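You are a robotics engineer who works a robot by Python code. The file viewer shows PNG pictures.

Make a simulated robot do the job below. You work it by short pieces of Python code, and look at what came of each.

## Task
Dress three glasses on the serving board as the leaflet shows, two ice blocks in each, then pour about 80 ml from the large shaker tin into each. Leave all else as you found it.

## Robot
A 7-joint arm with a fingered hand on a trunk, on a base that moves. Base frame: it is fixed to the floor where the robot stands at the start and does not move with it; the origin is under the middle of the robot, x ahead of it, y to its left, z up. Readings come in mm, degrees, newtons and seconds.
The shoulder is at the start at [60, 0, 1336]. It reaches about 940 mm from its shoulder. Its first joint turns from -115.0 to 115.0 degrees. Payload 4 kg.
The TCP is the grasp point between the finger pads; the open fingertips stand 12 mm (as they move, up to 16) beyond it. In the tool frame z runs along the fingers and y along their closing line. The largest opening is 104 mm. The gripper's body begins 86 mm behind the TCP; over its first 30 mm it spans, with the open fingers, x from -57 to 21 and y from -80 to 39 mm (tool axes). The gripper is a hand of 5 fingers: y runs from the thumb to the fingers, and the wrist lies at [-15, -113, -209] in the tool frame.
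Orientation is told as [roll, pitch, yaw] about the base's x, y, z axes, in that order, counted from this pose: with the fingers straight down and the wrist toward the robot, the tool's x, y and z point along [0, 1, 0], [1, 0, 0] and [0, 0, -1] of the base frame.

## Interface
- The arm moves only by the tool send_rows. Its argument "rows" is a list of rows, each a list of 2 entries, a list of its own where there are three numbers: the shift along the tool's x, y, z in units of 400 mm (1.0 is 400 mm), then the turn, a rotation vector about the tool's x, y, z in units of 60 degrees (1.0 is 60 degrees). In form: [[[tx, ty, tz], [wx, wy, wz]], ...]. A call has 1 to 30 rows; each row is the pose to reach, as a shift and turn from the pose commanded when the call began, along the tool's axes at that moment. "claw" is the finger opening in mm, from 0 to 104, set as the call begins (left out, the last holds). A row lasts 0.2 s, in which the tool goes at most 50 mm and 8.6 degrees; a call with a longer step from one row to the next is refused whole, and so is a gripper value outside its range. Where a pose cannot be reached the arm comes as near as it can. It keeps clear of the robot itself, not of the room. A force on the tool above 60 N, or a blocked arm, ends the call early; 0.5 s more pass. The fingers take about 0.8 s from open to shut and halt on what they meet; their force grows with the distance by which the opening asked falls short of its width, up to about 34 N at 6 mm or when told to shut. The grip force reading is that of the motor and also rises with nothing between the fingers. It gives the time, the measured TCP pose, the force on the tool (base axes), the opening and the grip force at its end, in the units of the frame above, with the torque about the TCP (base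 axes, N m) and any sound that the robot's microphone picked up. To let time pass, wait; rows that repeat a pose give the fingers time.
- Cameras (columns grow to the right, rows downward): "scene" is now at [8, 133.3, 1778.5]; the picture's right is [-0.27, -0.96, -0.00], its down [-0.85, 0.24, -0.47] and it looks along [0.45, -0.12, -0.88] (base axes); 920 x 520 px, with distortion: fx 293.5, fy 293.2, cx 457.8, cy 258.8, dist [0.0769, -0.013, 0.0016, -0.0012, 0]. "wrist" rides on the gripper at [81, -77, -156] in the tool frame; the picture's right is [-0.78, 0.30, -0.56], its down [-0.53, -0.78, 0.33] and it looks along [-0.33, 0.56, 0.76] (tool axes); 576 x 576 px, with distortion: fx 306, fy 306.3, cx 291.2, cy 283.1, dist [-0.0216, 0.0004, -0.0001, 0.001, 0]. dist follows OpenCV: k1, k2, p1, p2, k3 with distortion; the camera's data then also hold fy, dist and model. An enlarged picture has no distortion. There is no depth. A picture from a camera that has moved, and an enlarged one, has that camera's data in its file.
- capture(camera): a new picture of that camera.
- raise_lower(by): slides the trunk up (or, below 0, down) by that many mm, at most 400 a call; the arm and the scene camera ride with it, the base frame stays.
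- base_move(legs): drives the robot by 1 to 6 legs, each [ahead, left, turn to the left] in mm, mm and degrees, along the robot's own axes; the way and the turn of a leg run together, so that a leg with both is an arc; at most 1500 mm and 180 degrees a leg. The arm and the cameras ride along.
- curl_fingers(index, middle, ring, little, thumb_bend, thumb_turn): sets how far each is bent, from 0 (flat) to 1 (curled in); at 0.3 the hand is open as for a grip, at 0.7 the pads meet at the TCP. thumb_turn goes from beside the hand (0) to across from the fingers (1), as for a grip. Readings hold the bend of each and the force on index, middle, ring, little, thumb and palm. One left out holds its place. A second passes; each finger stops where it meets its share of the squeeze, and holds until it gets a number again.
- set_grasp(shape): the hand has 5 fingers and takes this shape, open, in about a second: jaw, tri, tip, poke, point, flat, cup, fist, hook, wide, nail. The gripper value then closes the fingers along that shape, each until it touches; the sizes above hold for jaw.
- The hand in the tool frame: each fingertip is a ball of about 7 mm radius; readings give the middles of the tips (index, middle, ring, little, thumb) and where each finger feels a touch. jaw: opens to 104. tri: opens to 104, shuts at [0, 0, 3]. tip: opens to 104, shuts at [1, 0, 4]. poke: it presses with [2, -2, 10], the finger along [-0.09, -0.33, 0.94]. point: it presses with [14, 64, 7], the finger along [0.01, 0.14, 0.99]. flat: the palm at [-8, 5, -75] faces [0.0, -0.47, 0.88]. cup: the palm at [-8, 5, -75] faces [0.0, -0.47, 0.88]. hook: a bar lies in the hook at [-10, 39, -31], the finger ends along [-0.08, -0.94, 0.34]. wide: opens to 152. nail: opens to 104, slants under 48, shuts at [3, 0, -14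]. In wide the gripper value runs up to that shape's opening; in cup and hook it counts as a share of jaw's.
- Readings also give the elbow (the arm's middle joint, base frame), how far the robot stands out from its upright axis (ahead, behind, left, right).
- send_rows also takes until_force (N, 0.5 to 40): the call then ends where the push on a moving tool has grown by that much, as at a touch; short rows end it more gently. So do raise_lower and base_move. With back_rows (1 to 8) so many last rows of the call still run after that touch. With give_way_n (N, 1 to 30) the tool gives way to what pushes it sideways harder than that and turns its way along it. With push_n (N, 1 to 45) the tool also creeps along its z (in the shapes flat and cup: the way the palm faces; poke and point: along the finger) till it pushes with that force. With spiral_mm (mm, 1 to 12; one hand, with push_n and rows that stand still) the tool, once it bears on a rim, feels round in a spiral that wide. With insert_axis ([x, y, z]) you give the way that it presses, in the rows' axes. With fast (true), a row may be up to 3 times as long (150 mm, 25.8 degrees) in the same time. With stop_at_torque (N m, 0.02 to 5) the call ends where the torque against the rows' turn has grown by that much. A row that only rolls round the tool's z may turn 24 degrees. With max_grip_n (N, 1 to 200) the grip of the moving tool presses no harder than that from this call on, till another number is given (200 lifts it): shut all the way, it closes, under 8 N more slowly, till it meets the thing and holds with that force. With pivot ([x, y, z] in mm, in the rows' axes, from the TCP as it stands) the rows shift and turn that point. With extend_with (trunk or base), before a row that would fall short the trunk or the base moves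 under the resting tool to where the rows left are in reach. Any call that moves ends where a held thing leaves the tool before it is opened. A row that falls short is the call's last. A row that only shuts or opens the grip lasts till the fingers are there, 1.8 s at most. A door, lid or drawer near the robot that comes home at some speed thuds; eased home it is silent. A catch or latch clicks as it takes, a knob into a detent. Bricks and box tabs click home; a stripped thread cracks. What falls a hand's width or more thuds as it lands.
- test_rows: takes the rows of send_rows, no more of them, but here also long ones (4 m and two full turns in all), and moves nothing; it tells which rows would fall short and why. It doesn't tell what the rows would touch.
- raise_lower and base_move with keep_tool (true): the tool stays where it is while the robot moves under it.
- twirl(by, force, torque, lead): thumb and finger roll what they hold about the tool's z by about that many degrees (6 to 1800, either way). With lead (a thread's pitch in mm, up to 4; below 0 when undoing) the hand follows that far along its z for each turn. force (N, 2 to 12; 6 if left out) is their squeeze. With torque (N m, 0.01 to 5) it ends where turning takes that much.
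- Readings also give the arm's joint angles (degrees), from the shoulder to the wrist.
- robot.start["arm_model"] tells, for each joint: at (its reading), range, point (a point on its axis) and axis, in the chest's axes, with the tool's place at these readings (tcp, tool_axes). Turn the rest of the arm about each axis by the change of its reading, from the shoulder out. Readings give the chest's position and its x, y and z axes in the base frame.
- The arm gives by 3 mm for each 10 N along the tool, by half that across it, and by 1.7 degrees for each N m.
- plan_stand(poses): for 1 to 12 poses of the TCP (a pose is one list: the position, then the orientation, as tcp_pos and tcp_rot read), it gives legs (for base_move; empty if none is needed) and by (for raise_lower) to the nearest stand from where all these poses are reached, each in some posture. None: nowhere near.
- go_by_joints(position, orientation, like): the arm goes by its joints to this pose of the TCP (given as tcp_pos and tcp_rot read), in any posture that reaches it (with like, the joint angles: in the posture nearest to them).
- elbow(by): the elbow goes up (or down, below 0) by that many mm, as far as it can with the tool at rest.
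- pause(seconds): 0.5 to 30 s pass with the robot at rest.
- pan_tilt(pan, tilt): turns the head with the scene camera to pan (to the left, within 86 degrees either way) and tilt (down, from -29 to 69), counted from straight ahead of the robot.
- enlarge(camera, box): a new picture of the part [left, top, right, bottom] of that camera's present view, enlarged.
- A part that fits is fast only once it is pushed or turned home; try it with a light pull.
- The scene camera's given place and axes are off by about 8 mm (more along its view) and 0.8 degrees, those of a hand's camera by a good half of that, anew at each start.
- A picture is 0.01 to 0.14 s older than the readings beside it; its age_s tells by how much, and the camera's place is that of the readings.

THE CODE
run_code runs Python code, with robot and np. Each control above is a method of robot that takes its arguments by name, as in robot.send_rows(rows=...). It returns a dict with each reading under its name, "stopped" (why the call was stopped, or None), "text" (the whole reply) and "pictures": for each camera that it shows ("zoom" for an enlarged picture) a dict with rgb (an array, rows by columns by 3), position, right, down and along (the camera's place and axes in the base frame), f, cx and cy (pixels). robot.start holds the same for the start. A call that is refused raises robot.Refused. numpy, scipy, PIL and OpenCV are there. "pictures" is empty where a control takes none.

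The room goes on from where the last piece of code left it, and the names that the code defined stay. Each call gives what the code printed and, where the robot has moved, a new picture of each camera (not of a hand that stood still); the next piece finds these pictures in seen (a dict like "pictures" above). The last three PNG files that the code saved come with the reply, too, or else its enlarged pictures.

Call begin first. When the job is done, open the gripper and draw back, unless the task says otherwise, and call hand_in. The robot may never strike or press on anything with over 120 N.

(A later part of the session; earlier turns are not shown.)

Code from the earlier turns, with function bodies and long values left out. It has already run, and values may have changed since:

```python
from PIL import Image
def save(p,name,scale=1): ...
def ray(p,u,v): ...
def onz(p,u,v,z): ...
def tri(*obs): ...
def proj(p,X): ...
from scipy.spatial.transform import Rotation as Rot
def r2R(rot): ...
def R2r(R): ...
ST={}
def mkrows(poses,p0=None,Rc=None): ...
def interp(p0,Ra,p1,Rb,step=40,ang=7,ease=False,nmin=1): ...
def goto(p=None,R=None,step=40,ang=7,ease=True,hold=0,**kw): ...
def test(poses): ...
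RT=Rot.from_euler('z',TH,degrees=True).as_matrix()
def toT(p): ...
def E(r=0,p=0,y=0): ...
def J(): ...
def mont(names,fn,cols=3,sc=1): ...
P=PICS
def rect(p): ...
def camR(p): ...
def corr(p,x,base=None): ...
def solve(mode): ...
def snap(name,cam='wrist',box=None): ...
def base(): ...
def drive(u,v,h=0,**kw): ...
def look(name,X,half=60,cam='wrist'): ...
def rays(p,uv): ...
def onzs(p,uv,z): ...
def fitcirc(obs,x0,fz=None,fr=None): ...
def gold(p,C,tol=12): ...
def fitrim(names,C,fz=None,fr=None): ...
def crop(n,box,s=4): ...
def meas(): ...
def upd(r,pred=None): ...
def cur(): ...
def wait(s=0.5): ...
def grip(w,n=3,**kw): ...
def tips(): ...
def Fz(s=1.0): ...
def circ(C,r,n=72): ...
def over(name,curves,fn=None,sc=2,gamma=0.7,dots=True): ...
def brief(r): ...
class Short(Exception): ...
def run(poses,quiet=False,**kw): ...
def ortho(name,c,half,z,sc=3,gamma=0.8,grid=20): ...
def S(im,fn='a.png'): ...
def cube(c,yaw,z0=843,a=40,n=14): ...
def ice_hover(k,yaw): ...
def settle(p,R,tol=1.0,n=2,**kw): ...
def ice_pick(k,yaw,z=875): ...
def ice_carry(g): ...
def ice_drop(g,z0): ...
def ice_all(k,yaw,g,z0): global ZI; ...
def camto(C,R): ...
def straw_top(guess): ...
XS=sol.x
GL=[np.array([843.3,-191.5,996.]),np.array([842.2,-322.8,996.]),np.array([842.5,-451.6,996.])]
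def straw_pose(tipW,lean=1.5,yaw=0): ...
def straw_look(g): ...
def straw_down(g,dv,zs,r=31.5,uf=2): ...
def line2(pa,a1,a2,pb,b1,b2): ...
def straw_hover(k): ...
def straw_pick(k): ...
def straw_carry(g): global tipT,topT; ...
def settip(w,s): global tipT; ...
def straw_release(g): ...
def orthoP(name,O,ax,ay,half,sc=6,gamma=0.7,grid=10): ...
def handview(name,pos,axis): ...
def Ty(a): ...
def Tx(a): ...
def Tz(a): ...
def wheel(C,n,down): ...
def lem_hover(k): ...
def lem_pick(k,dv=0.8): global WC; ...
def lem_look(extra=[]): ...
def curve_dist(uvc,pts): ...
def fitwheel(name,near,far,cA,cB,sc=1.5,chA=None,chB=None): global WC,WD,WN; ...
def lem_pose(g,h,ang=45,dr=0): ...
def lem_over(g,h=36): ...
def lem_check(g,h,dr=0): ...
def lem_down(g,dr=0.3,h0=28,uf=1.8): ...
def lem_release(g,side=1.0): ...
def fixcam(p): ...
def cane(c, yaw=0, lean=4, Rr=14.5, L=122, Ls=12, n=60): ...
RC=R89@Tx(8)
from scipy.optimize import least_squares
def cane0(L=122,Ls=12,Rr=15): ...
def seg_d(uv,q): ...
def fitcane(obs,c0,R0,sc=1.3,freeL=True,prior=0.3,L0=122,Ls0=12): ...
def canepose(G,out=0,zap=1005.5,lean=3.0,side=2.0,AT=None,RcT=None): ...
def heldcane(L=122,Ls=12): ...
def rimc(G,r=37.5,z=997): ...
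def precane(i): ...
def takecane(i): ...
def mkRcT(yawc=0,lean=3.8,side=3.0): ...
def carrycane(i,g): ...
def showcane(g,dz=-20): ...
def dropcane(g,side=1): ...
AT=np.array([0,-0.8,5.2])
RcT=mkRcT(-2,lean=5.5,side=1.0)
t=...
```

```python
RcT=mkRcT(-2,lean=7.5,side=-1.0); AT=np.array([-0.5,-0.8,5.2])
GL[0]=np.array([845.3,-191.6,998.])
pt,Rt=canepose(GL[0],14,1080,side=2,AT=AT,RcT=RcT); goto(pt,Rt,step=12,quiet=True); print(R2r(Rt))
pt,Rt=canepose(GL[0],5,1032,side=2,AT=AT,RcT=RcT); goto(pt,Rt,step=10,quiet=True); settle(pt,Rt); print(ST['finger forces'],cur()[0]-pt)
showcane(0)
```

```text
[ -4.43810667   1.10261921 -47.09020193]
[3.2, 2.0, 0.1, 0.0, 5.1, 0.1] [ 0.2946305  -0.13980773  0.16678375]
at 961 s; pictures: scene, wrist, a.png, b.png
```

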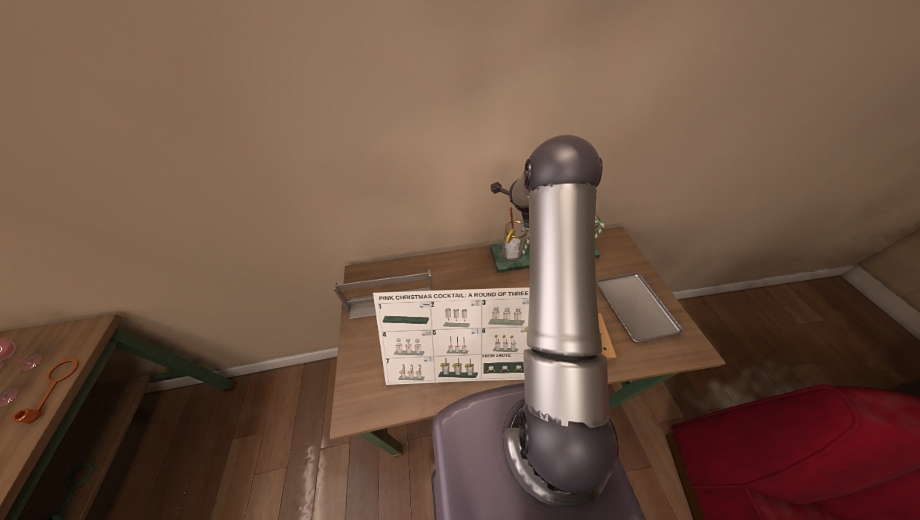

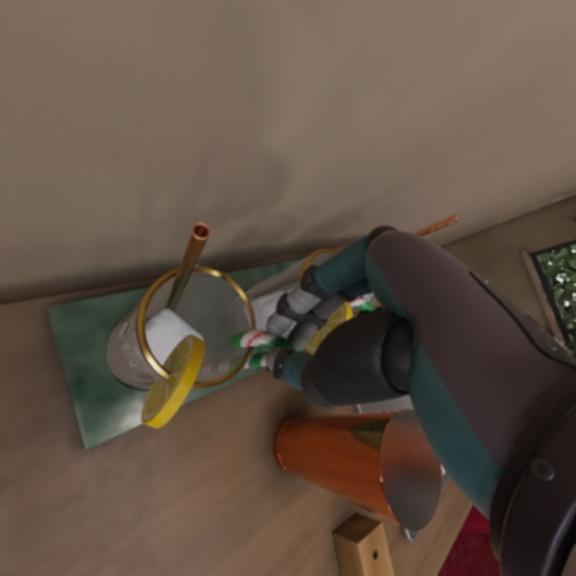

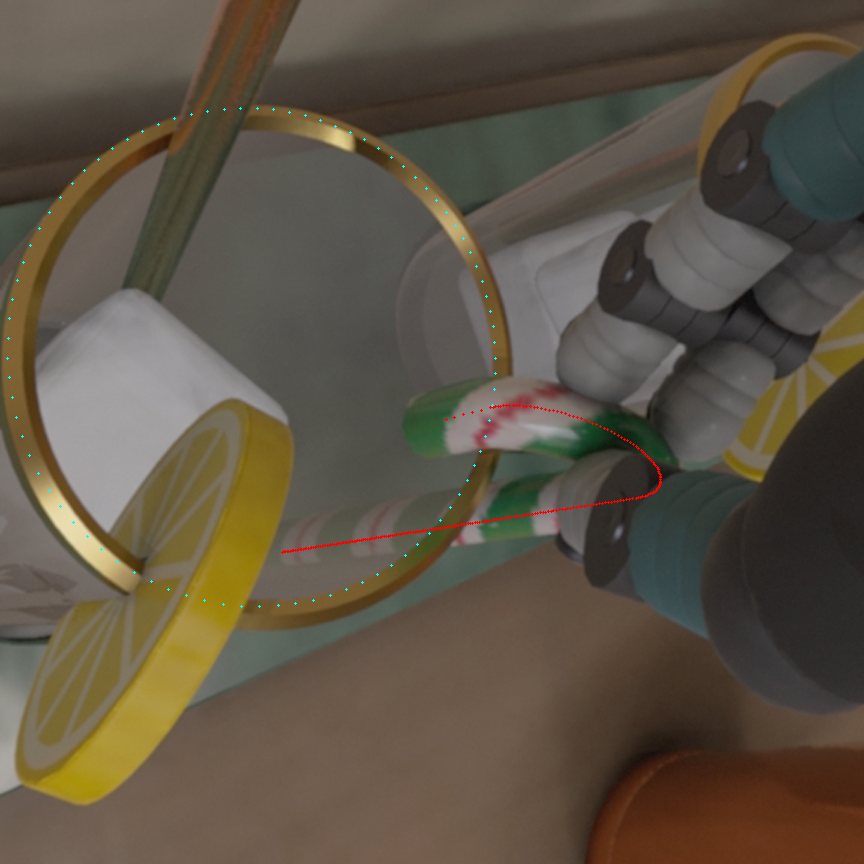

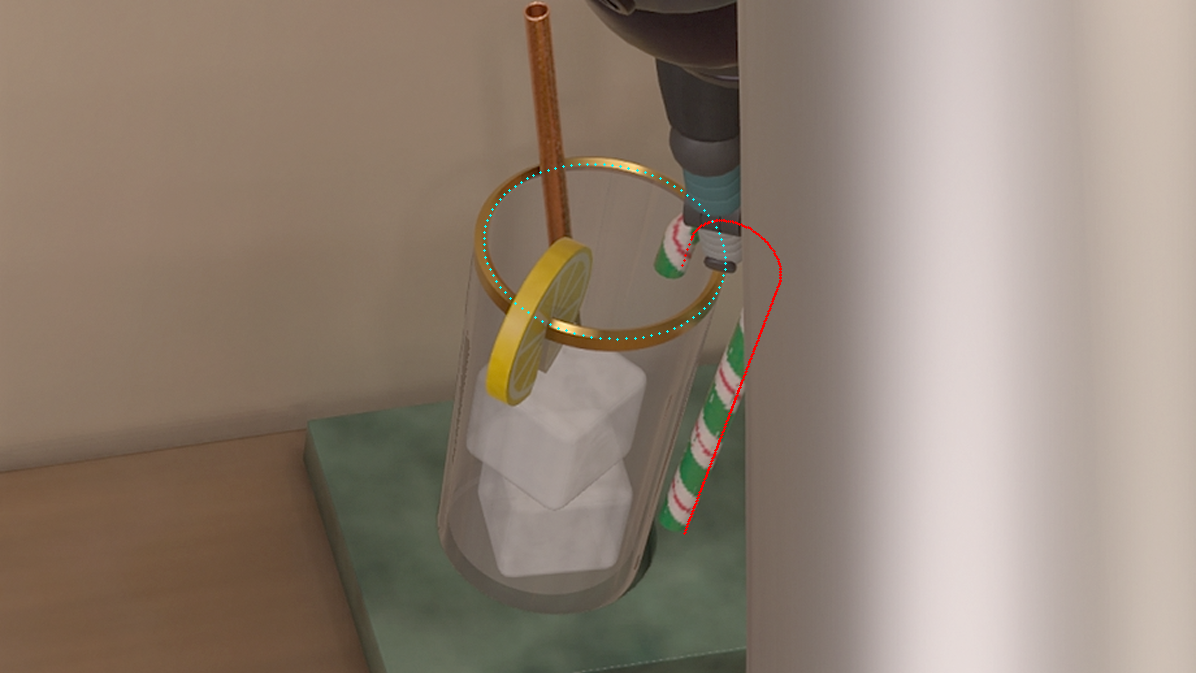

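```python
pt,Rt=canepose(GL[0],2.0,1008.3,side=2,AT=AT,RcT=RcT); r=goto(pt,Rt,step=5,until_force=2); settle(pt,Rt,tol=0.7); print(cur()[0]-pt,ST['finger forces']); print(tips().round(1))
r=run([(pt,Rt),(pt+[0,0,0.7],Rt),(pt+[0,0,1.5],Rt),(pt+[0,0,2],Rt)],claw=17); print(ST['fingertips'],ST['finger forces'])
wait(0.5); print(ST['finger forces'])
r=goto(pt+[0,0,25],Rt,step=6)
if r['stopped']: goto(pt+[0,0,25],Rt,step=6)
wait(0.5); showcane(0,-30)
```

```text
pos [ 818.5 -219.4 1013.8] rot [ -4.5   1.  -47.1] F [-0.6 -0.6 -0.5] w 1.6 ff 5.0  ['touch: [[8.0, 4.1, 5.2], [-6.9, 3.4, 5.5], -, -, [0.5, -4.5, 4.9]]']
[-0.12465458  0.19460068  0.34678375] [3.2, 1.9, 0.0, 0.1, 5.2, 0.1]
[[ 830.2 -219.9 1008.4]
 [ 818.1 -232.  1010.2]
 [ 801.4 -229.3 1079.9]
 [ 792.2 -237.5 1085.6]
 [ 811.5 -212.1 1010.2]]
pos [ 818.8 -219.6 1014.7] rot [ -4.5   1.  -47.1] F [ 0.7 -0.1 -0.5] w 18.8 ff 0.1  
[[8.8, 14.8, 4.1], [-8.5, 16.5, 4.3], [-25.6, -7.2, -56.0], [-36.9, -7.7, -63.1], [-0.8, -17.1, 3.6]] [0.0, 0.0, 0.0, 0.0, 0.1, 0.1]
[0.1, 0.0, 0.1, 0.1, 0.0, 0.0]
pos [ 818.5 -220.3 1038.9] rot [ -4.4   1.3 -47. ] F [-0.3  0.  -0.4] w 18.8 ff 0.2
at 967 s; pictures: scene, wrist, a.png, b.png
```

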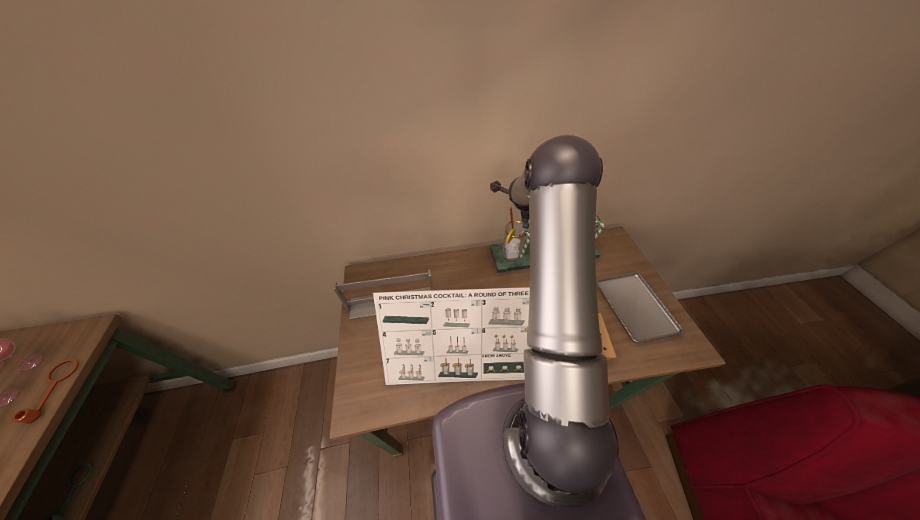

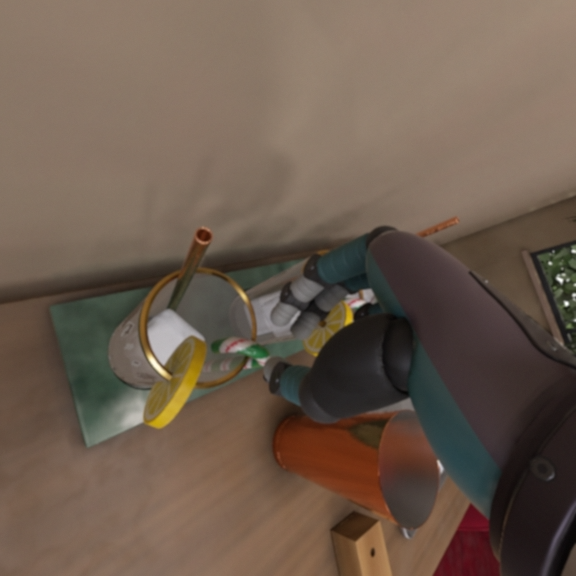

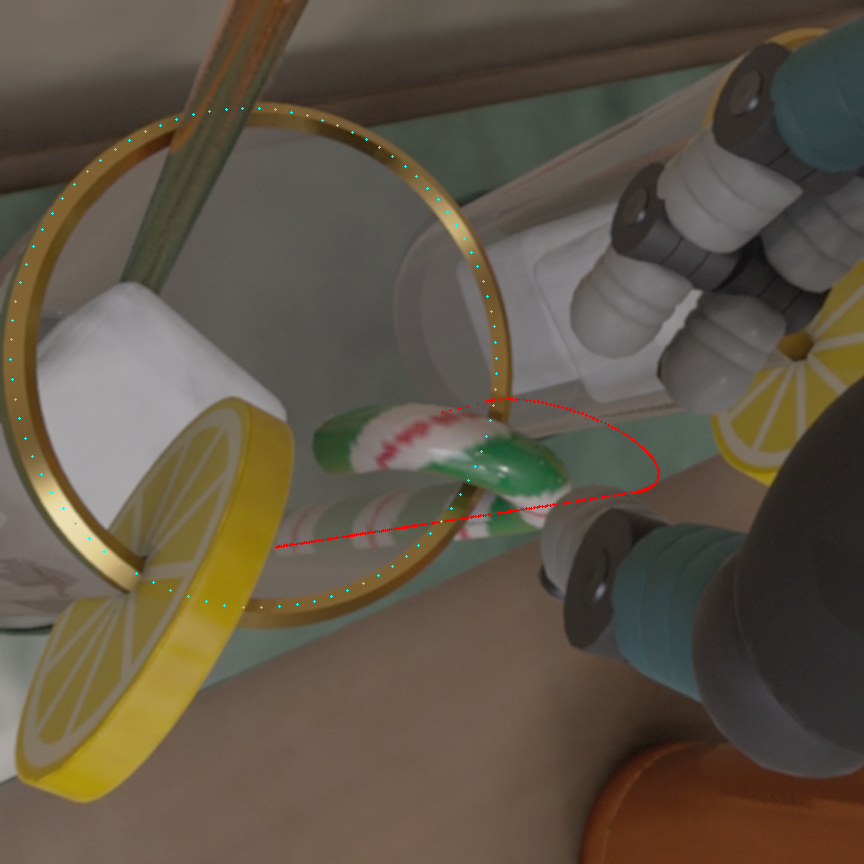

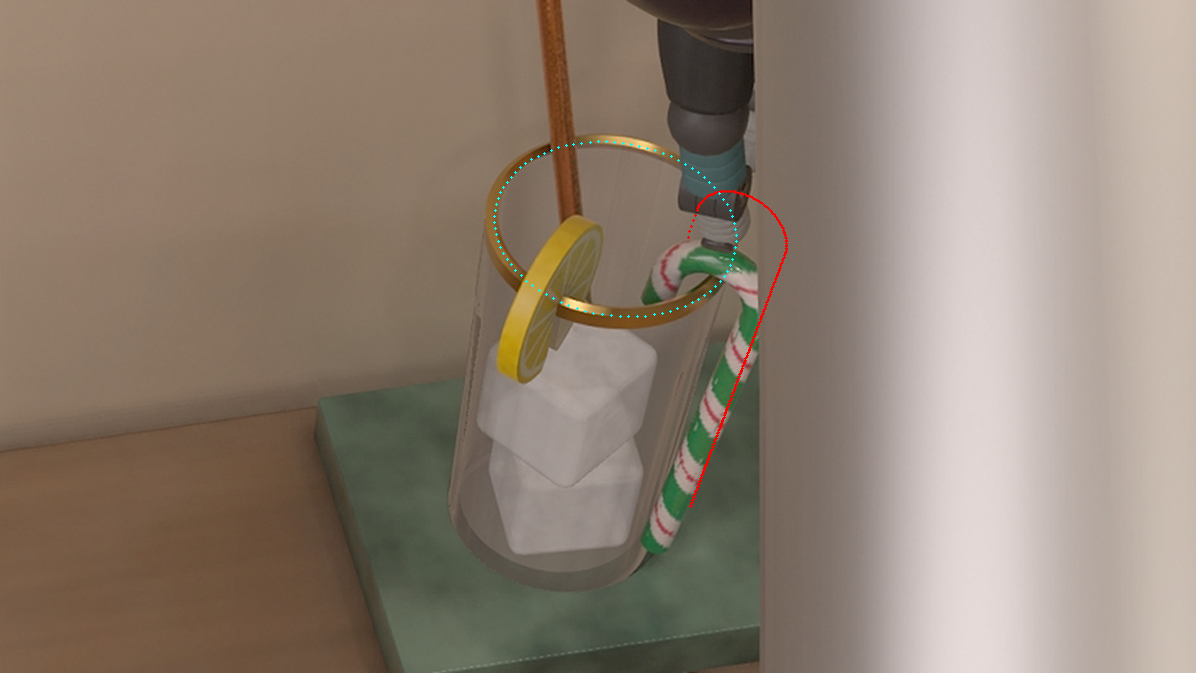

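```python
p,R=cur(); goto(p+[0,0,90],R,step=12,quiet=True)
Rv=E(0,0,-25); pv=camto([GL[0][0]-10,GL[0][1]+10,1290],Rv)
goto(pv,Rv,quiet=True); wait(0.6); look('m1',GL[0]+[0,0,0],90)
Image.fromarray(ortho('m1',GL[0][:2],70,998,sc=6,grid=10)).save('a.png')
TIN=np.array([672.7,-330.6])
Rv=E(0,0,-10); pv=camto([TIN[0]-5,TIN[1]+10,1270],Rv); print(pv)
goto(pv,Rv,quiet=True); wait(0.6); look('tn0',[TIN[0],TIN[1],1008],75); snap('tn0f')
Image.fromarray(ortho('tn0',TIN,70,1008,sc=6,grid=10)).save('b.png'); J()
```

```text
[ 730.47018875 -414.15092082 1114.11525789]
joints [70.6, 60.4, 48.5, 73.5, -34.8, 29.4, -16.6] elbow [ 315. -307. 1472.] trunk [-877.0, 113.0]
at 976 s; pictures: scene, wrist, a.png, b.png
```

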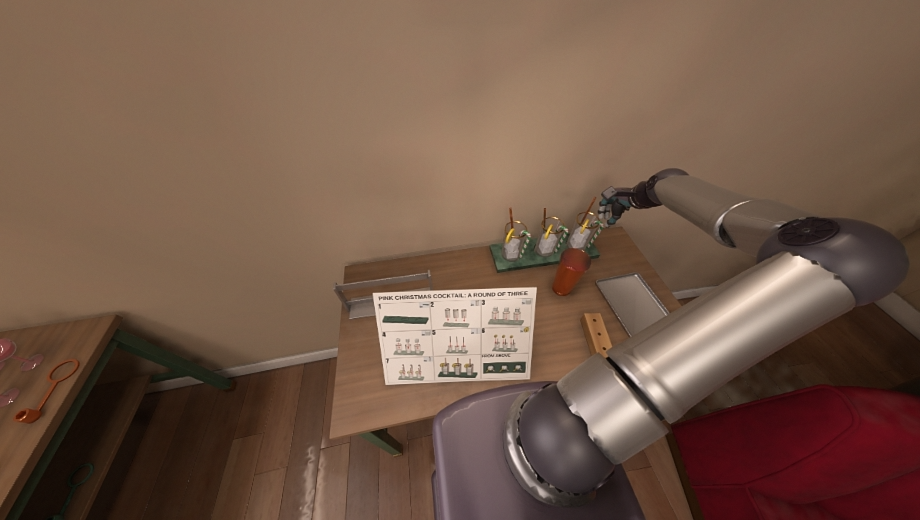

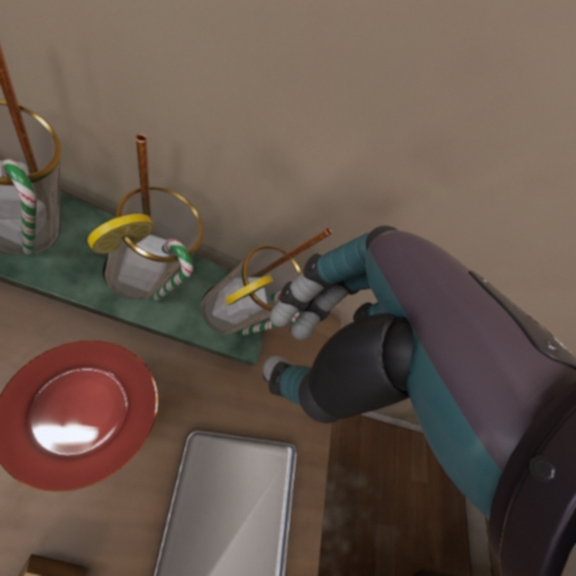

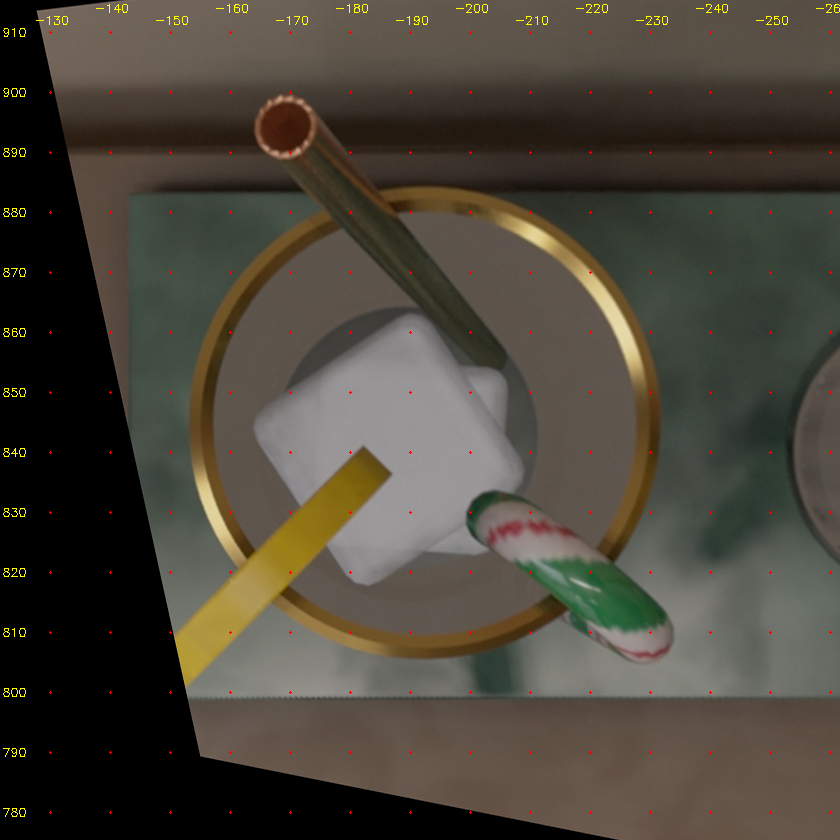

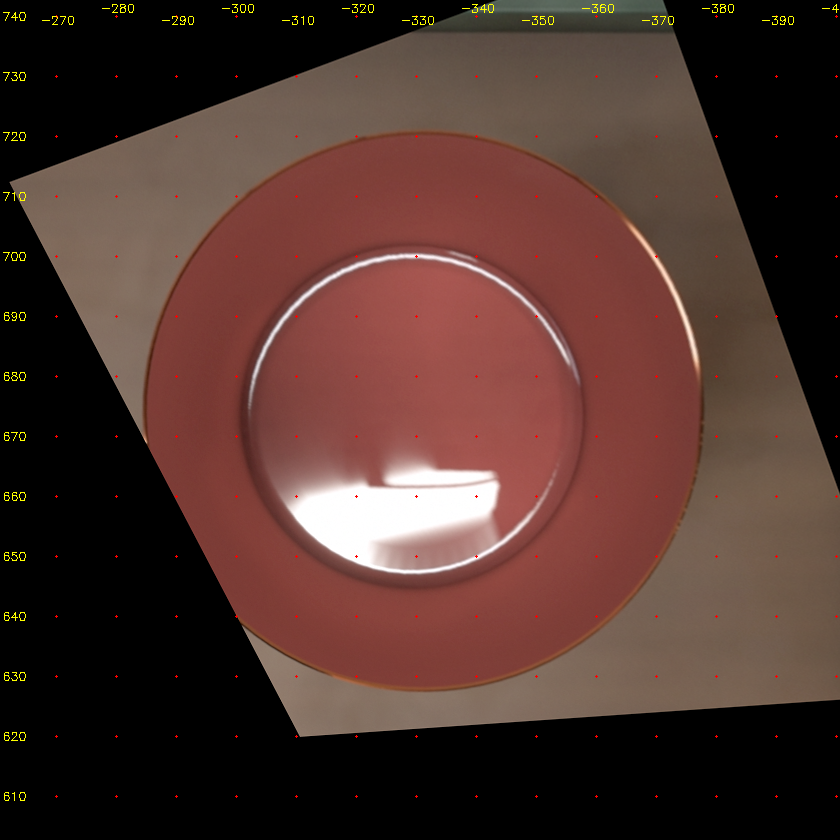

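```python
GL[0]=np.array([845.0,-192.2,998.]); TIN=np.array([674.0,-331.1])
def Vret(th,rb=29.5,rt=46.0,H=167,head=0):
    s=(np.arange(400)+0.5)/400*H; r=rb+(rt-rb)*s/H; t=np.radians(th)
    # height of point (s,q toward lip side) = s cos t - q sin t
    lev=H*np.cos(t)-rt*np.sin(t)+head
    q=np.clip((s*np.cos(t)-lev)/np.sin(t)/r,-1,1)
    return ((np.arccos(q)-q*np.sqrt(1-q*q))*r*r).sum()*H/400/1000
def Vlev(h,rb=29.5,rt=46.0,H=167):
    r=rb+(rt-rb)*h/H; return np.pi*h/3*(rb*rb+rb*r+r*r)/1000
print(Vlev(82),[(t,round(Vret(t))) for t in range(50,86,2)])
p,R=cur(); goto([650,-330,1220],E(0,0,-30),quiet=True)
drive(130,-300); J()
upd(robot.pan_tilt(pan=-8,tilt=52))
p=snap('s2','scene'); P['s2']=corr(P['s2'],XS)
look('s3',[520,-330,880],200,'scene'); P['s3']=corr(P['s3'],XS)
Image.fromarray(ortho('s3',(520,-330),200,886,sc=2.2)).save('a.png'); print(cur()[0])
```

```text
291.39176969431463 [(50, 451), (52, 432), (54, 412), (56, 391), (58, 367), (60, 342), (62, 315), (64, 285), (66, 252), (68, 217), (70, 182), (72, 148), (74, 115), (76, 85), (78, 57), (80, 33), (82, 13), (84, 1)]
pos [ 630.8 -610.3 1220.4] rot [  0.2   0.1 -29.5] F [-1.1 -0.4 -0.4] w 18.8 ff 0.0  
base (array([ 132.7, -298.7]), 0.1)
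joints [70.2, 27.0, 39.9, 101.0, -30.2, 22.6, 14.9] elbow [ 246. -449. 1610.] trunk [-878.0, 112.0]
[ 630.82761578 -610.25876103 1220.415     ]
at 981 s; pictures: scene, wrist, a.png
```

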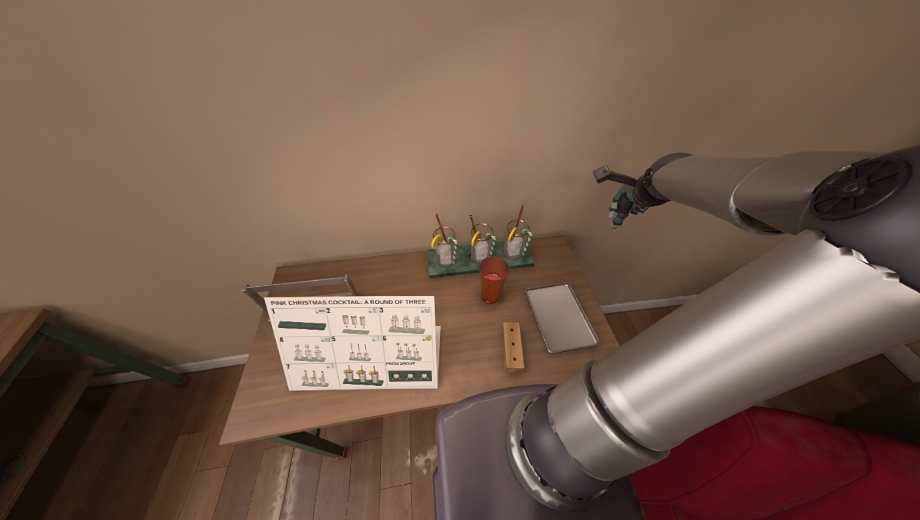

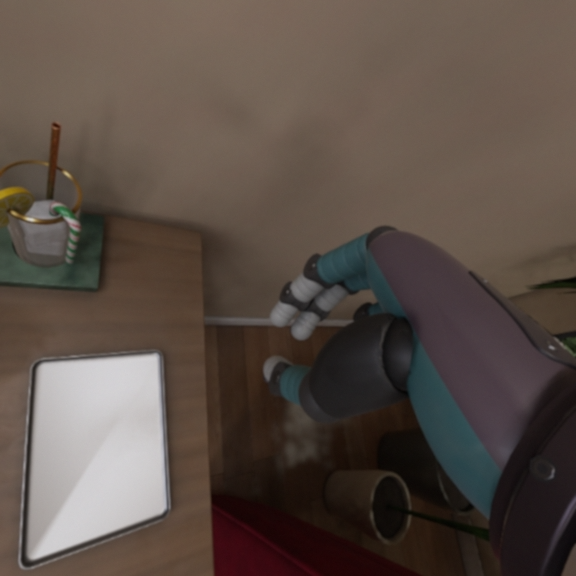

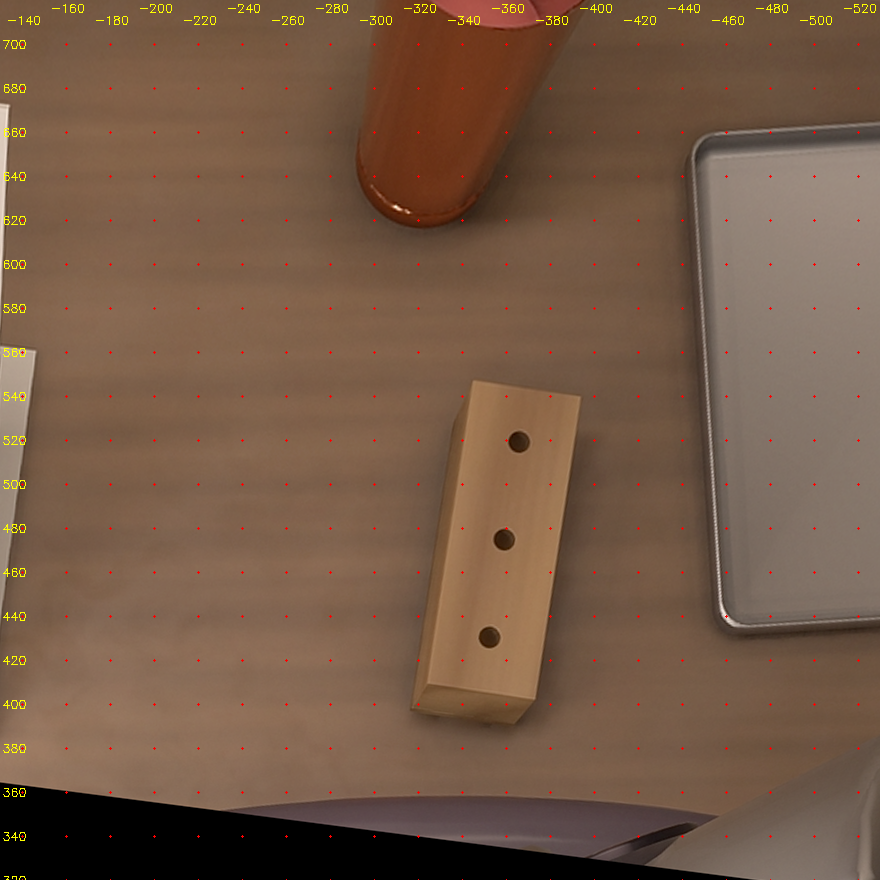

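```python
upd(robot.set_grasp(shape='jaw')); r=grip(104,3,max_grip_n=200)
R00=np.array([[0,0,1],[0,-1,0],[1,0,0.]])
def Rz(d): return Rot.from_euler('z',d,degrees=True).as_matrix()
def Ry(d): return Rot.from_euler('y',d,degrees=True).as_matrix()
def Rp(th,psi=5): return Ry(th)@Rz(psi)@R00
RG=Rp(0)
def tcp_for_lip(lip,th,psi=5):
    a=Ry(th)@np.array([0,0,1.]); n=Ry(th)@np.array([1.,0,0])
    return np.array(lip,float)-78*a-46*n+Rp(th,psi)[:,2]*8
W=[(np.array([680,-420,1200.]),E(0,0,-60)),(np.array([680,-340,1170.]),Rp(60)),(np.array([620,-335,1130.]),Rp(0)),(np.array([590,-338,965.]),RG),(np.array([682,-331,960.]),RG),(np.array([682,-331,928.]),RG),(np.array([682,-331,1060.]),RG),(np.array([700,-331,1090.]),Rp(50))]
for g in [0,1,2]:
    W2=W+[(tcp_for_lip(GL[g]+[0,0,60],55),Rp(55)),(tcp_for_lip(GL[g]+[0,0,40],82),Rp(82))]
    print(test(W2)[:300])
```

```text
pos [ 630.9 -610.1 1220.5] rot [  0.2   0.1 -29.4] F [1.  0.5 0.1] w 97.9 ff 0.1  ['mean force: [-0.07, 0.13, -0.05]']
   tips [[6.1, 57.4, 2.7], [-11.3, 59.4, 3.8], [-27.8, 59.6, 0.4], [-43.2, 57.0, -18.3], [1.0, -59.6, 2.1]] ff [0.1, 0.1, 0.0, 0.0, 0.1, 0.1]
every row is in reach
fingertips at the last pose, as now bent (base frame): [[804.0, 93.0, 1057.0], [789.0, 84.0, 1053.0], [774.0, 76.0, 1054.0], [758.0, 70.0, 1071.0], [750.0, 197.0, 1067.0]]
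every row is in reach
fingertips at the last pose, as now bent (base frame): [[855.0, -30.0, 1057.0], [841.0, -38.0, 1053.0], [826.0, -47.0, 1055.0], [809.0, -53.0, 1072.0], [801.0, 74.0, 1067.0]]
every row is in reach
fingertips at the last pose, as now bent (base frame): [[909.0, -146.0, 1057.0], [895.0, -155.0, 1054.0], [879.0, -163.0, 1055.0], [863.0, -169.0, 1072.0], [855.0, -43.0, 1067.0]]
at 983 s; pictures: scene, wrist
```

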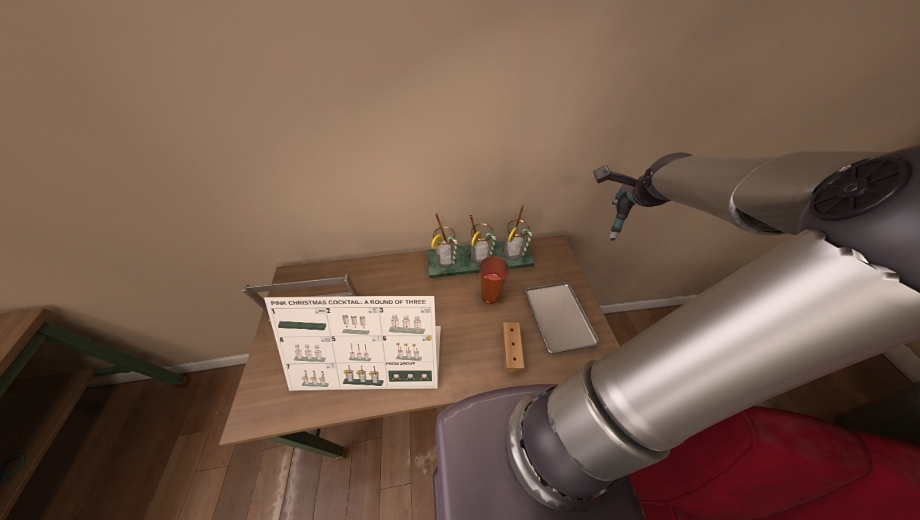

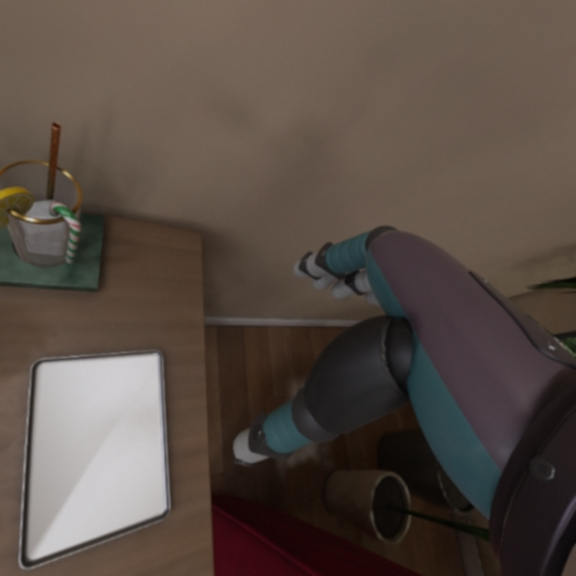

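```python
goto(*W[0],quiet=True); goto([720,-335,1190.],Rp(55),quiet=True); J()
for i in range(4): print(Fz(3))
print(Fz(10),Fz(10))
def rawth():
    R=RT.T@r2R(ST['tcp_rot']); x=R[:,0]; return np.degrees(np.arctan2(x[0],x[2]))
print(rawth())
```

```text
joints [-4.2, 25.9, 5.4, 110.4, -74.5, 41.0, 167.7] elbow [ 344. -286. 1612.] trunk [-878.0, 112.0]
(array([-0.01, -0.1 , -0.08]), array([0.022, 0.001, 0.01 ]))
(array([0.01, 0.09, 0.17]), array([-0.005,  0.013, -0.03 ]))
(array([0.11, 0.04, 0.15]), array([-0.01 ,  0.026,  0.   ]))
(array([ 0.1 , -0.03, -0.1 ]), array([0.004, 0.009, 0.   ]))
(array([ 0.  ,  0.05, -0.02]), array([-0.022, -0.001,  0.01 ])) (array([-0.  ,  0.07, -0.02]), array([ 0.036,  0.006, -0.01 ]))
54.88860638300985
at 1022 s; pictures: scene, wrist
```

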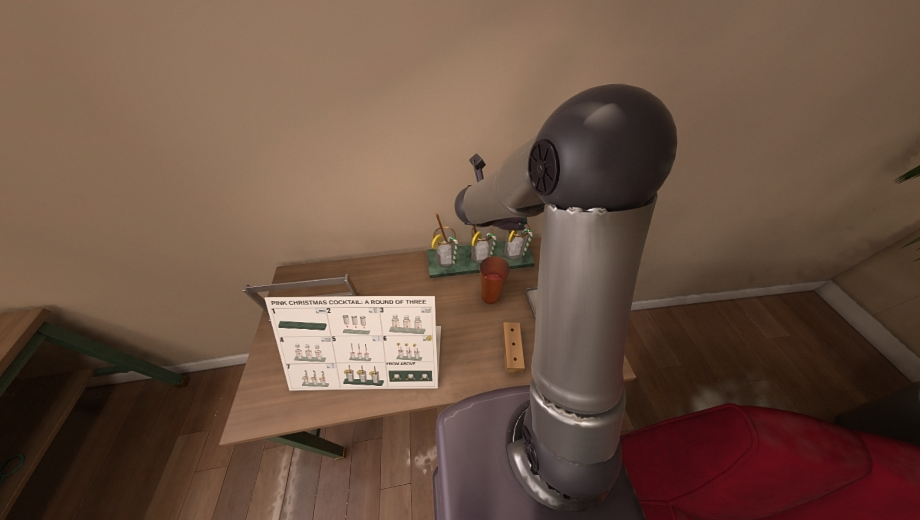

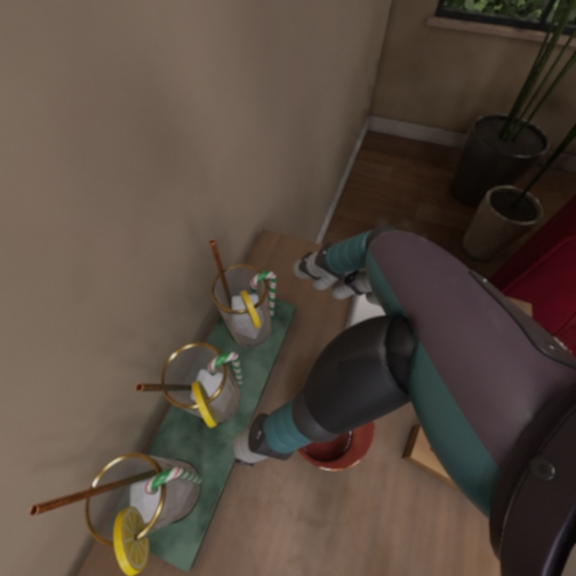

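```python
ALPHA=15; PSI=15
def Rq(th,psi=None,al=None): return Rz(ALPHA if al is None else al)@Rp(th,PSI if psi is None else psi)
def lip_tcp(lip,th):
    B=Rz(ALPHA)@Ry(th); return np.array(lip,float)-78*B[:,2]-46*B[:,0]+Rq(th)[:,2]*8
def tilt(R): return np.degrees(np.arccos(R[2,0]))
for g in [1,0,2]:
    goto(lip_tcp(GL[g]+[-2,-5,140],55),Rq(55),quiet=True); J()
    goto(lip_tcp(GL[g]+[-2,-5,120],80),Rq(80),quiet=True); J()
goto(lip_tcp(GL[2]+[-2,-5,120],62),Rq(62),quiet=True,hold=2); print(tilt(meas()[1]),tilt(cur()[1]))
for t in [64,65,65.5,66,66.3,66.6,67,67.2,67.4,62,67.4]:
    goto(lip_tcp(GL[2]+[-2,-5,120],t),Rq(t),ang=0.6,quiet=True,hold=2); a=tilt(meas()[1]); wait(0.5); print(t,round(a,2),round(tilt(meas()[1]),2),round(tilt(cur()[1]),2))
```

```text
joints [17.0, 35.8, 14.9, 108.5, -104.0, 17.2, 173.0] elbow [ 389. -360. 1579.] trunk [-878.0, 112.0]
joints [21.5, 40.9, 29.1, 88.6, -51.4, 49.7, 109.1] elbow [ 407. -384. 1562.] trunk [-878.0, 112.0]
joints [-1.9, 36.7, 14.2, 105.9, -89.3, 27.9, 172.4] elbow [ 400. -292. 1579.] trunk [-878.0, 112.0]
joints [5.1, 43.2, 28.0, 84.0, -50.7, 57.3, 120.7] elbow [ 431. -319. 1551.] trunk [-878.0, 112.0]
joints [21.9, 37.9, -0.1, 101.9, -75.9, -1.3, 136.3] elbow [ 389. -378. 1576.] trunk [-878.0, 112.0]
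joints [38.1, 44.9, 34.4, 84.0, -54.2, 48.3, 95.8] elbow [ 386. -452. 1545.] trunk [-878.0, 112.0]
62.041461920481375 62.01865639320153
64 63.84 63.84 63.92
65 65.07 65.07 65.04
65.5 65.38 65.39 65.44
66 66.12 66.12 66.07
66.3 66.12 66.12 66.21
66.6 66.74 66.74 66.68
67 66.94 66.94 66.97
67.2 67.51 67.58 67.37
67.4 67.58 67.58 67.5
62 61.96 61.96 61.98
67.4 67.14 67.04 67.25
at 1060 s; pictures: scene, wrist
```

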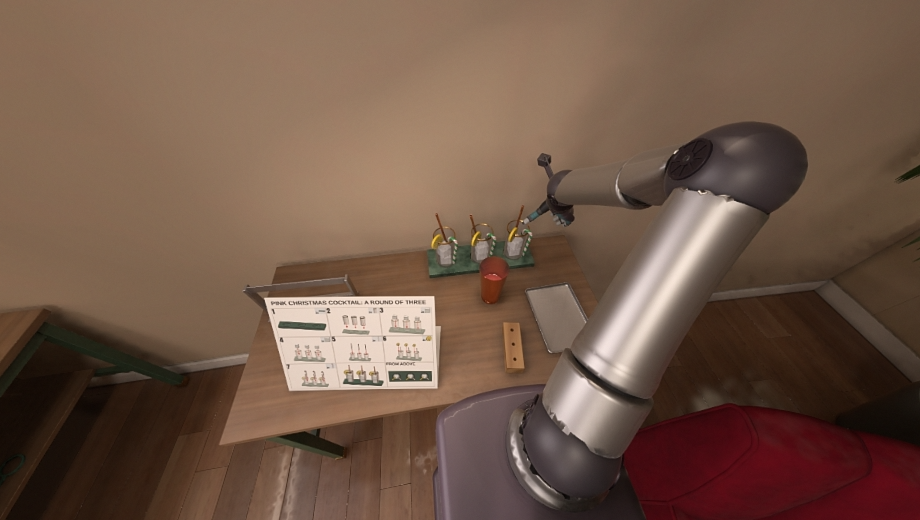

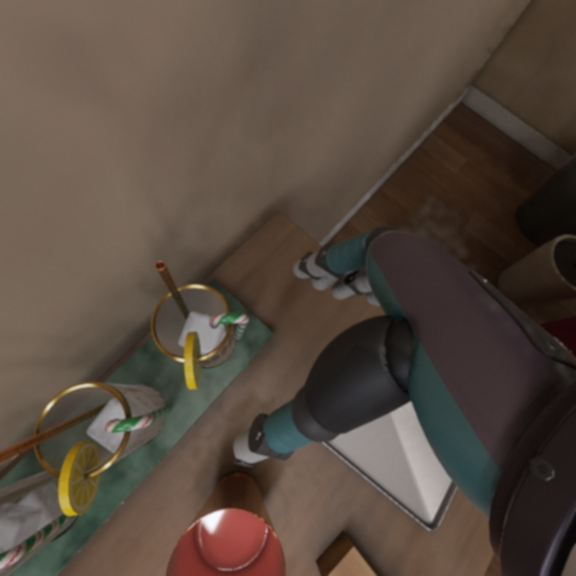

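```python
AM=robot.start['arm_model']; print([k for k in ST.keys()]); 
for k in ST:
    if 'chest' in k or 'joint' in k or 'trunk' in k: print(k,ST[k])
```

```text
['stopped', 't', 'tcp_pos', 'tcp_rot', 'ft_force', 'mean force', 'wrist_torque', 'gripper_width', 'finger_force', 'shape', 'bend', 'finger forces', 'fingertips', 'joint angles', 'elbow', 'trunk travel left (down, up)', 'robot x, y, heading', 'stands out', 'chest position', 'chest axes', 'head pan, tilt', "joints allow a turn about the tool's z of", 'touch', 'stopped in row 10', 'stopped in row 11', 'out of reach, approached as far as the arm can', 'heard', 'stopped in row 6', 'stopped in row 17', 'stopped in row 15', 'stopped in row 24', 'stopped in row 3', 'stopped in row 21', 'stopped in row 4', 'stopped in row 16']
joint angles [41.2, 42.8, 30.8, 94.5, -62.9, 27.5, 109.2]
trunk travel left (down, up) [-878.0, 112.0]
chest position [245.8, -218.1, 1298.4]
chest axes [[0.9091, 0.4165, -0.0016], [-0.4165, 0.9091, 0.0002], [0.0015, 0.0005, 1.0]]
joints allow a turn about the tool's z of [130.0, -360.0]
at 1060 s; pictures: none, as the robot has not moved
```

```python
A_at=np.array(AM['at']);A_p=np.array(AM['point']);A_ax=np.array(AM['axis']);A_rng=np.array(AM['range'])
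def FK(q,Cp=None,Cr=None):
    if Cp is None: Cp=RT.T@np.array(ST['chest position']); Cr=RT.T@np.array(ST['chest axes']).T
    Rm=np.eye(3);t=np.zeros(3);pts=[]
    for i in range(7):
        pts.append(Cp+Cr@(Rm@A_p[i]+t))
        Ri=Rot.from_rotvec(A_ax[i]/np.linalg.norm(A_ax[i])*np.radians(q[i]-A_at[i])).as_matrix()
        t=Rm@(A_p[i]-Ri@A_p[i])+t; Rm=Rm@Ri
    return Cp+Cr@(Rm@np.array(AM['tcp'])+t),Cr@Rm@np.array(AM['tool_axes']).T,pts
p,R,pts=FK(ST['joint angles']); print(p,cur()[0],np.round(pts))
def IK(p,R,sw,q0,db=(0,0,0)):
    Cp=RT.T@np.array(ST['chest position'])+db; Cr=RT.T@np.array(ST['chest axes']).T
    def res(q):
        a,b,pts=FK(q,Cp,Cr); s,e,w=pts[1],pts[3],pts[5]; d=(w-s)/np.linalg.norm(w-s); up=np.array([0,0,1.])-d*d[2]; up/=np.linalg.norm(up); rt=np.cross(d,up)
        return list(a-p)+list(Rot.from_matrix(b@R.T).as_rotvec(degrees=True)*3)+[np.degrees(np.arctan2((e-s)@rt,(e-s)@up))-sw]
    s=least_squares(res,q0); return s.x,np.abs(s.fun).max(),FK(s.x,Cp,Cr)[2][3]
def swivel():
    pts=FK(ST['joint angles'])[2]; s,e,w=pts[1],pts[3],pts[5]; d=(w-s)/np.linalg.norm(w-s); up=np.array([0,0,1.])-d*d[2]; up/=np.linalg.norm(up); rt=np.cross(d,up); return np.degrees(np.arctan2((e-s)@rt,(e-s)@up))
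print('sw',swivel())
for al,psi in [(0,5),(15,15),(15,0),(15,30)]:
  ALPHA,PSI=al,psi
  for sw in [20,50,75]:
    q=np.array(ST['joint angles']); out=[]
    for th in [80,65,50,35,20,0]:
        tc=lip_tcp(GL[1]+[-2,-5,45],th) if th>=60 else np.array([700,-335,1070.])
        q,e,el=IK(tc,Rq(th),sw,q); out.append(q[4:].round().astype(int).tolist())
    q,e,el=IK(np.array([682,-331,930.]),Rq(0,5,0),sw,q)
    print(al,psi,sw,out,q.round(),el.round())
ALPHA,PSI=15,15
```

```text
[ 756.02651695 -478.48475422 1123.84562965] [ 756.4558034  -478.62700288 1122.75665208] [[ 192. -299. 1199.]
 [ 193. -299. 1299.]
 [ 247. -346. 1375.]
 [ 372. -455. 1555.]
 [ 458. -454. 1484.]
 [ 641. -452. 1331.]
 [ 672. -471. 1271.]]
sw 20.38071763656728
0 5 20 [[-65, 61, 141], [-88, 52, 170], [-113, 56, 204], [-131, 68, 228], [-142, 84, 245], [-150, 105, 261]] [   2.   98.   12.   95. -151.  107.  266.] [ 539. -309. 1249.]
0 5 50 [[-89, 81, 146], [-106, 74, 167], [-124, 78, 191], [-142, 86, 209], [-158, 97, 223], [-174, 113, 236]] [  23.  106.   28.   95. -179.  113.  244.] [ 503. -430. 1204.]
0 5 75 [[-108, 97, 143], [-122, 91, 159], [-136, 95, 177], [-155, 98, 190], [-174, 103, 201], [-197, 111, 213]] [  39.  116.   39.   95. -203.  109.  224.] [ 437. -498. 1146.]
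15 15 20 [[-61, 44, 118], [-94, 29, 154], [-143, 35, 206], [-170, 53, 232], [-184, 73, 244], [-195, 98, 253]] [   2.   98.   12.   95. -151.  107.  266.] [ 539. -309. 1249.]
15 15 50 [[-86, 64, 125], [-108, 52, 147], [-136, 52, 177], [-165, 58, 200], [-189, 70, 216], [-212, 87, 229]] [  23.  106.   28.   95. -179.  113.  244.] [ 503. -430. 1204.]
15 15 75 [[-104, 82, 123], [-120, 69, 138], [-139, 67, 159], [-165, 64, 176], [-192, 66, 193], [-223, 74, 212]] [  39.  116.   39.   95. -203.  109.  224.] [ 437. -498. 1146.]
15 0 20 [[-78, 55, 137], [-103, 47, 168], [-128, 54, 203], [-147, 67, 227], [-159, 84, 243], [-168, 104, 258]] [   2.   98.   12.   95. -151.  107.  266.] [ 539. -309. 1249.]
15 0 50 [[-100, 76, 137], [-117, 69, 159], [-135, 74, 184], [-155, 80, 203], [-172, 91, 217], [-190, 105, 232]] [  23.  106.   28.   95. -179.  113.  244.] [ 503. -430. 1204.]
15 0 75 [[-117, 93, 132], [-131, 85, 148], [-145, 88, 168], [-164, 88, 182], [-185, 91, 195], [-208, 98, 211]] [  39.  116.   39.   95. -203.  109.  224.] [ 437. -498. 1146.]
15 30 20 [[-35, 41, 92], [-54, 16, 109], [8, -15, 45], [-19, -38, 67], [-30, -60, 71], [-40, -86, 73]] [   2.   98.   12.   95.   29. -107.   86.] [ 539. -309. 1249.]
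15 30 50 [[-69, 57, 108], [-89, 37, 125], [-131, 30, 165], [-177, 34, 202], [-208, 47, 223], [-232, 68, 236]] [  23.  106.   28.   95. -179.  113.  244.] [ 503. -430. 1204.]
15 30 75 [[-89, 73, 112], [-103, 56, 123], [-127, 47, 143], [-160, 39, 166], [-199, 39, 194], [-239, 50, 222]] [  39.  116.   39.   95. -203.  109.  224.] [ 437. -498. 1146.]
at 1060 s; pictures: none, as the robot has not moved
```

```python
for al,psi in [(0,5),(15,-10),(10,0)]:
  ALPHA,PSI=al,psi
  for dz in [0,-120]:
   for sw in [20,45]:
    q,e,el=IK(np.array([682,-331,930.]),Rq(0,5,0),sw,np.array([2,98,12,95,29,-107,86.]),(0,0,dz)); s=f'{al},{psi},dz{dz},sw{sw} grasp {q.round()} {el.round()} '
    q0=q
    for th in [0,20,35,50]: q,e,el=IK(np.array([700,-335,1070.]),Rq(th),sw,q,(0,0,dz))
    for g in [0,2]:
        for th in [60,80]:
            q,e,el=IK(lip_tcp(GL[g]+[-2,-5,45],th),Rq(th),sw,q,(0,0,dz)); s+=str(q[4:].round().astype(int).tolist())
    print(s)
```

```text
0,5,dz0,sw20 grasp [   2.   98.   12.   95.   29. -107.   86.] [ 539. -309. 1249.] [96, -59, 1][121, -69, -34][74, -43, -5][110, -54, -49]
0,5,dz0,sw45 grasp [  20.  104.   25.   95.    6. -113.   68.] [ 513. -412. 1214.] [79, -77, 0][100, -84, -29][63, -61, -14][90, -71, -46]
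0,5,dz-120,sw20 grasp [   4.   79.   15.  114.   32. -108.   84.] [ 535. -322. 1247.] [106, -65, -12][126, -79, -43][93, -45, -25][120, -63, -62]
0,5,dz-120,sw45 grasp [  23.   87.   31.  114.   10. -115.   63.] [ 514. -437. 1197.] [88, -83, -10][106, -93, -37][78, -64, -27][99, -78, -56]
15,-10,dz0,sw20 grasp [   2.   98.   12.   95.   29. -107.   86.] [ 539. -309. 1249.] [84, -66, 0][104, -73, -34][56, -51, -1][86, -55, -41]
15,-10,dz0,sw45 grasp [  20.  104.   25.   95.    6. -113.   68.] [ 513. -412. 1214.] [68, -84, -4][85, -89, -33][48, -66, -15][70, -72, -45]
15,-10,dz-120,sw20 grasp [   4.   79.   15.  114.   32. -108.   84.] [ 535. -322. 1247.] [93, -69, -13][110, -79, -45][72, -48, -18][98, -59, -57]
15,-10,dz-120,sw45 grasp [  23.   87.   31.  114.   10. -115.   63.] [ 514. -437. 1197.] [76, -88, -15][91, -95, -42][62, -66, -28][81, -77, -57]
10,0,dz0,sw20 grasp [   2.   98.   12.   95.   29. -107.   86.] [ 539. -309. 1249.] [88, -58, 0][113, -67, -37][62, -41, -4][100, -50, -50]
10,0,dz0,sw45 grasp [  20.  104.   25.   95.    6. -113.   68.] [ 513. -412. 1214.] [72, -76, -4][93, -83, -33][55, -58, -17][82, -68, -49]
10,0,dz-120,sw20 grasp [   4.   79.   15.  114.   32. -108.   84.] [ 535. -322. 1247.] [99, -62, -15][119, -76, -48][83, -40, -26][112, -58, -65]
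10,0,dz-120,sw45 grasp [  23.   87.   31.  114.   10. -115.   63.] [ 514. -437. 1197.] [82, -81, -15][99, -91, -42][71, -59, -32][92, -74, -61]
at 1060 s; pictures: none, as the robot has not moved
```

```python
ALPHA,PSI=10,0
for db in [(-80,0,0),(-80,0,-100),(-110,20,-100),(-110,20,-180)]:
   for sw in [20,40]:
    q,e,el=IK(np.array([590,-338,965.]),Rq(0,5,0),sw,np.array([2,98,12,95,29,-107,86.]),db); s=f'{db},sw{sw} pre {q[3:].round()}'
    q,e,el=IK(np.array([682,-331,930.]),Rq(0,5,0),sw,q,db); s+=f' grasp {q[3:].round()} {el.round()} '
    for th in [0,20,35,50]: q,e,el=IK(np.array([700,-335,1070.]),Rq(th),sw,q,db)
    for g in [0,2]:
        for th in [60,80]:
            q,e,el=IK(lip_tcp(GL[g]+[-2,-5,45],th),Rq(th),sw,q,db); s+=str(q[3:].round().astype(int).tolist())
    print(s)
```

```text
(-80, 0, 0),sw20 pre [ 103.   29. -109.   87.] grasp [ 83.  27. -96.  78.] [ 459. -318. 1255.] [77, 93, -57, -14][59, 116, -70, -49][84, 75, -39, -19][68, 108, -54, -62]
(-80, 0, 0),sw40 pre [ 103.   11. -115.   71.] grasp [  83.   10. -101.   65.] [ 443. -392. 1228.] [77, 77, -69, -15][59, 98, -80, -46][84, 65, -52, -26][68, 91, -65, -60]
(-80, 0, -100),sw20 pre [ 117.   31. -109.   84.] grasp [ 99.  28. -97.  76.] [ 457. -330. 1252.] [79, 100, -61, -24][58, 120, -77, -57][86, 90, -41, -34][67, 116, -60, -72]
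(-80, 0, -100),sw40 pre [ 117.   14. -116.   67.] grasp [  99.   13. -103.   62.] [ 443. -413. 1216.] [79, 84, -73, -23][58, 102, -86, -53][86, 77, -54, -37][67, 97, -71, -68]
(-110, 20, -100),sw20 pre [ 114.   26. -105.   80.] grasp [ 94.  25. -93.  74.] [ 425. -329. 1250.] [73, 101, -59, -29][49, 120, -78, -62][77, 94, -40, -42][57, 118, -61, -78]
(-110, 20, -100),sw40 pre [ 114.   10. -110.   64.] grasp [ 94.  10. -97.  60.] [ 407. -408. 1215.] [73, 85, -71, -28][49, 101, -85, -59][77, 79, -52, -43][57, 99, -70, -75]
(-110, 20, -180),sw20 pre [ 123.   28. -101.   76.] grasp [103.  27. -90.  70.] [ 404. -337. 1245.] [71, 107, -63, -38][44, 122, -84, -69][75, 105, -43, -54][51, 122, -68, -86]
(-110, 20, -180),sw40 pre [ 123.   14. -107.   59.] grasp [103.  14. -96.  56.] [ 391. -422. 1203.] [71, 90, -75, -36][44, 103, -91, -66][75, 88, -55, -52][51, 103, -76, -82]
at 1060 s; pictures: none, as the robot has not moved
```

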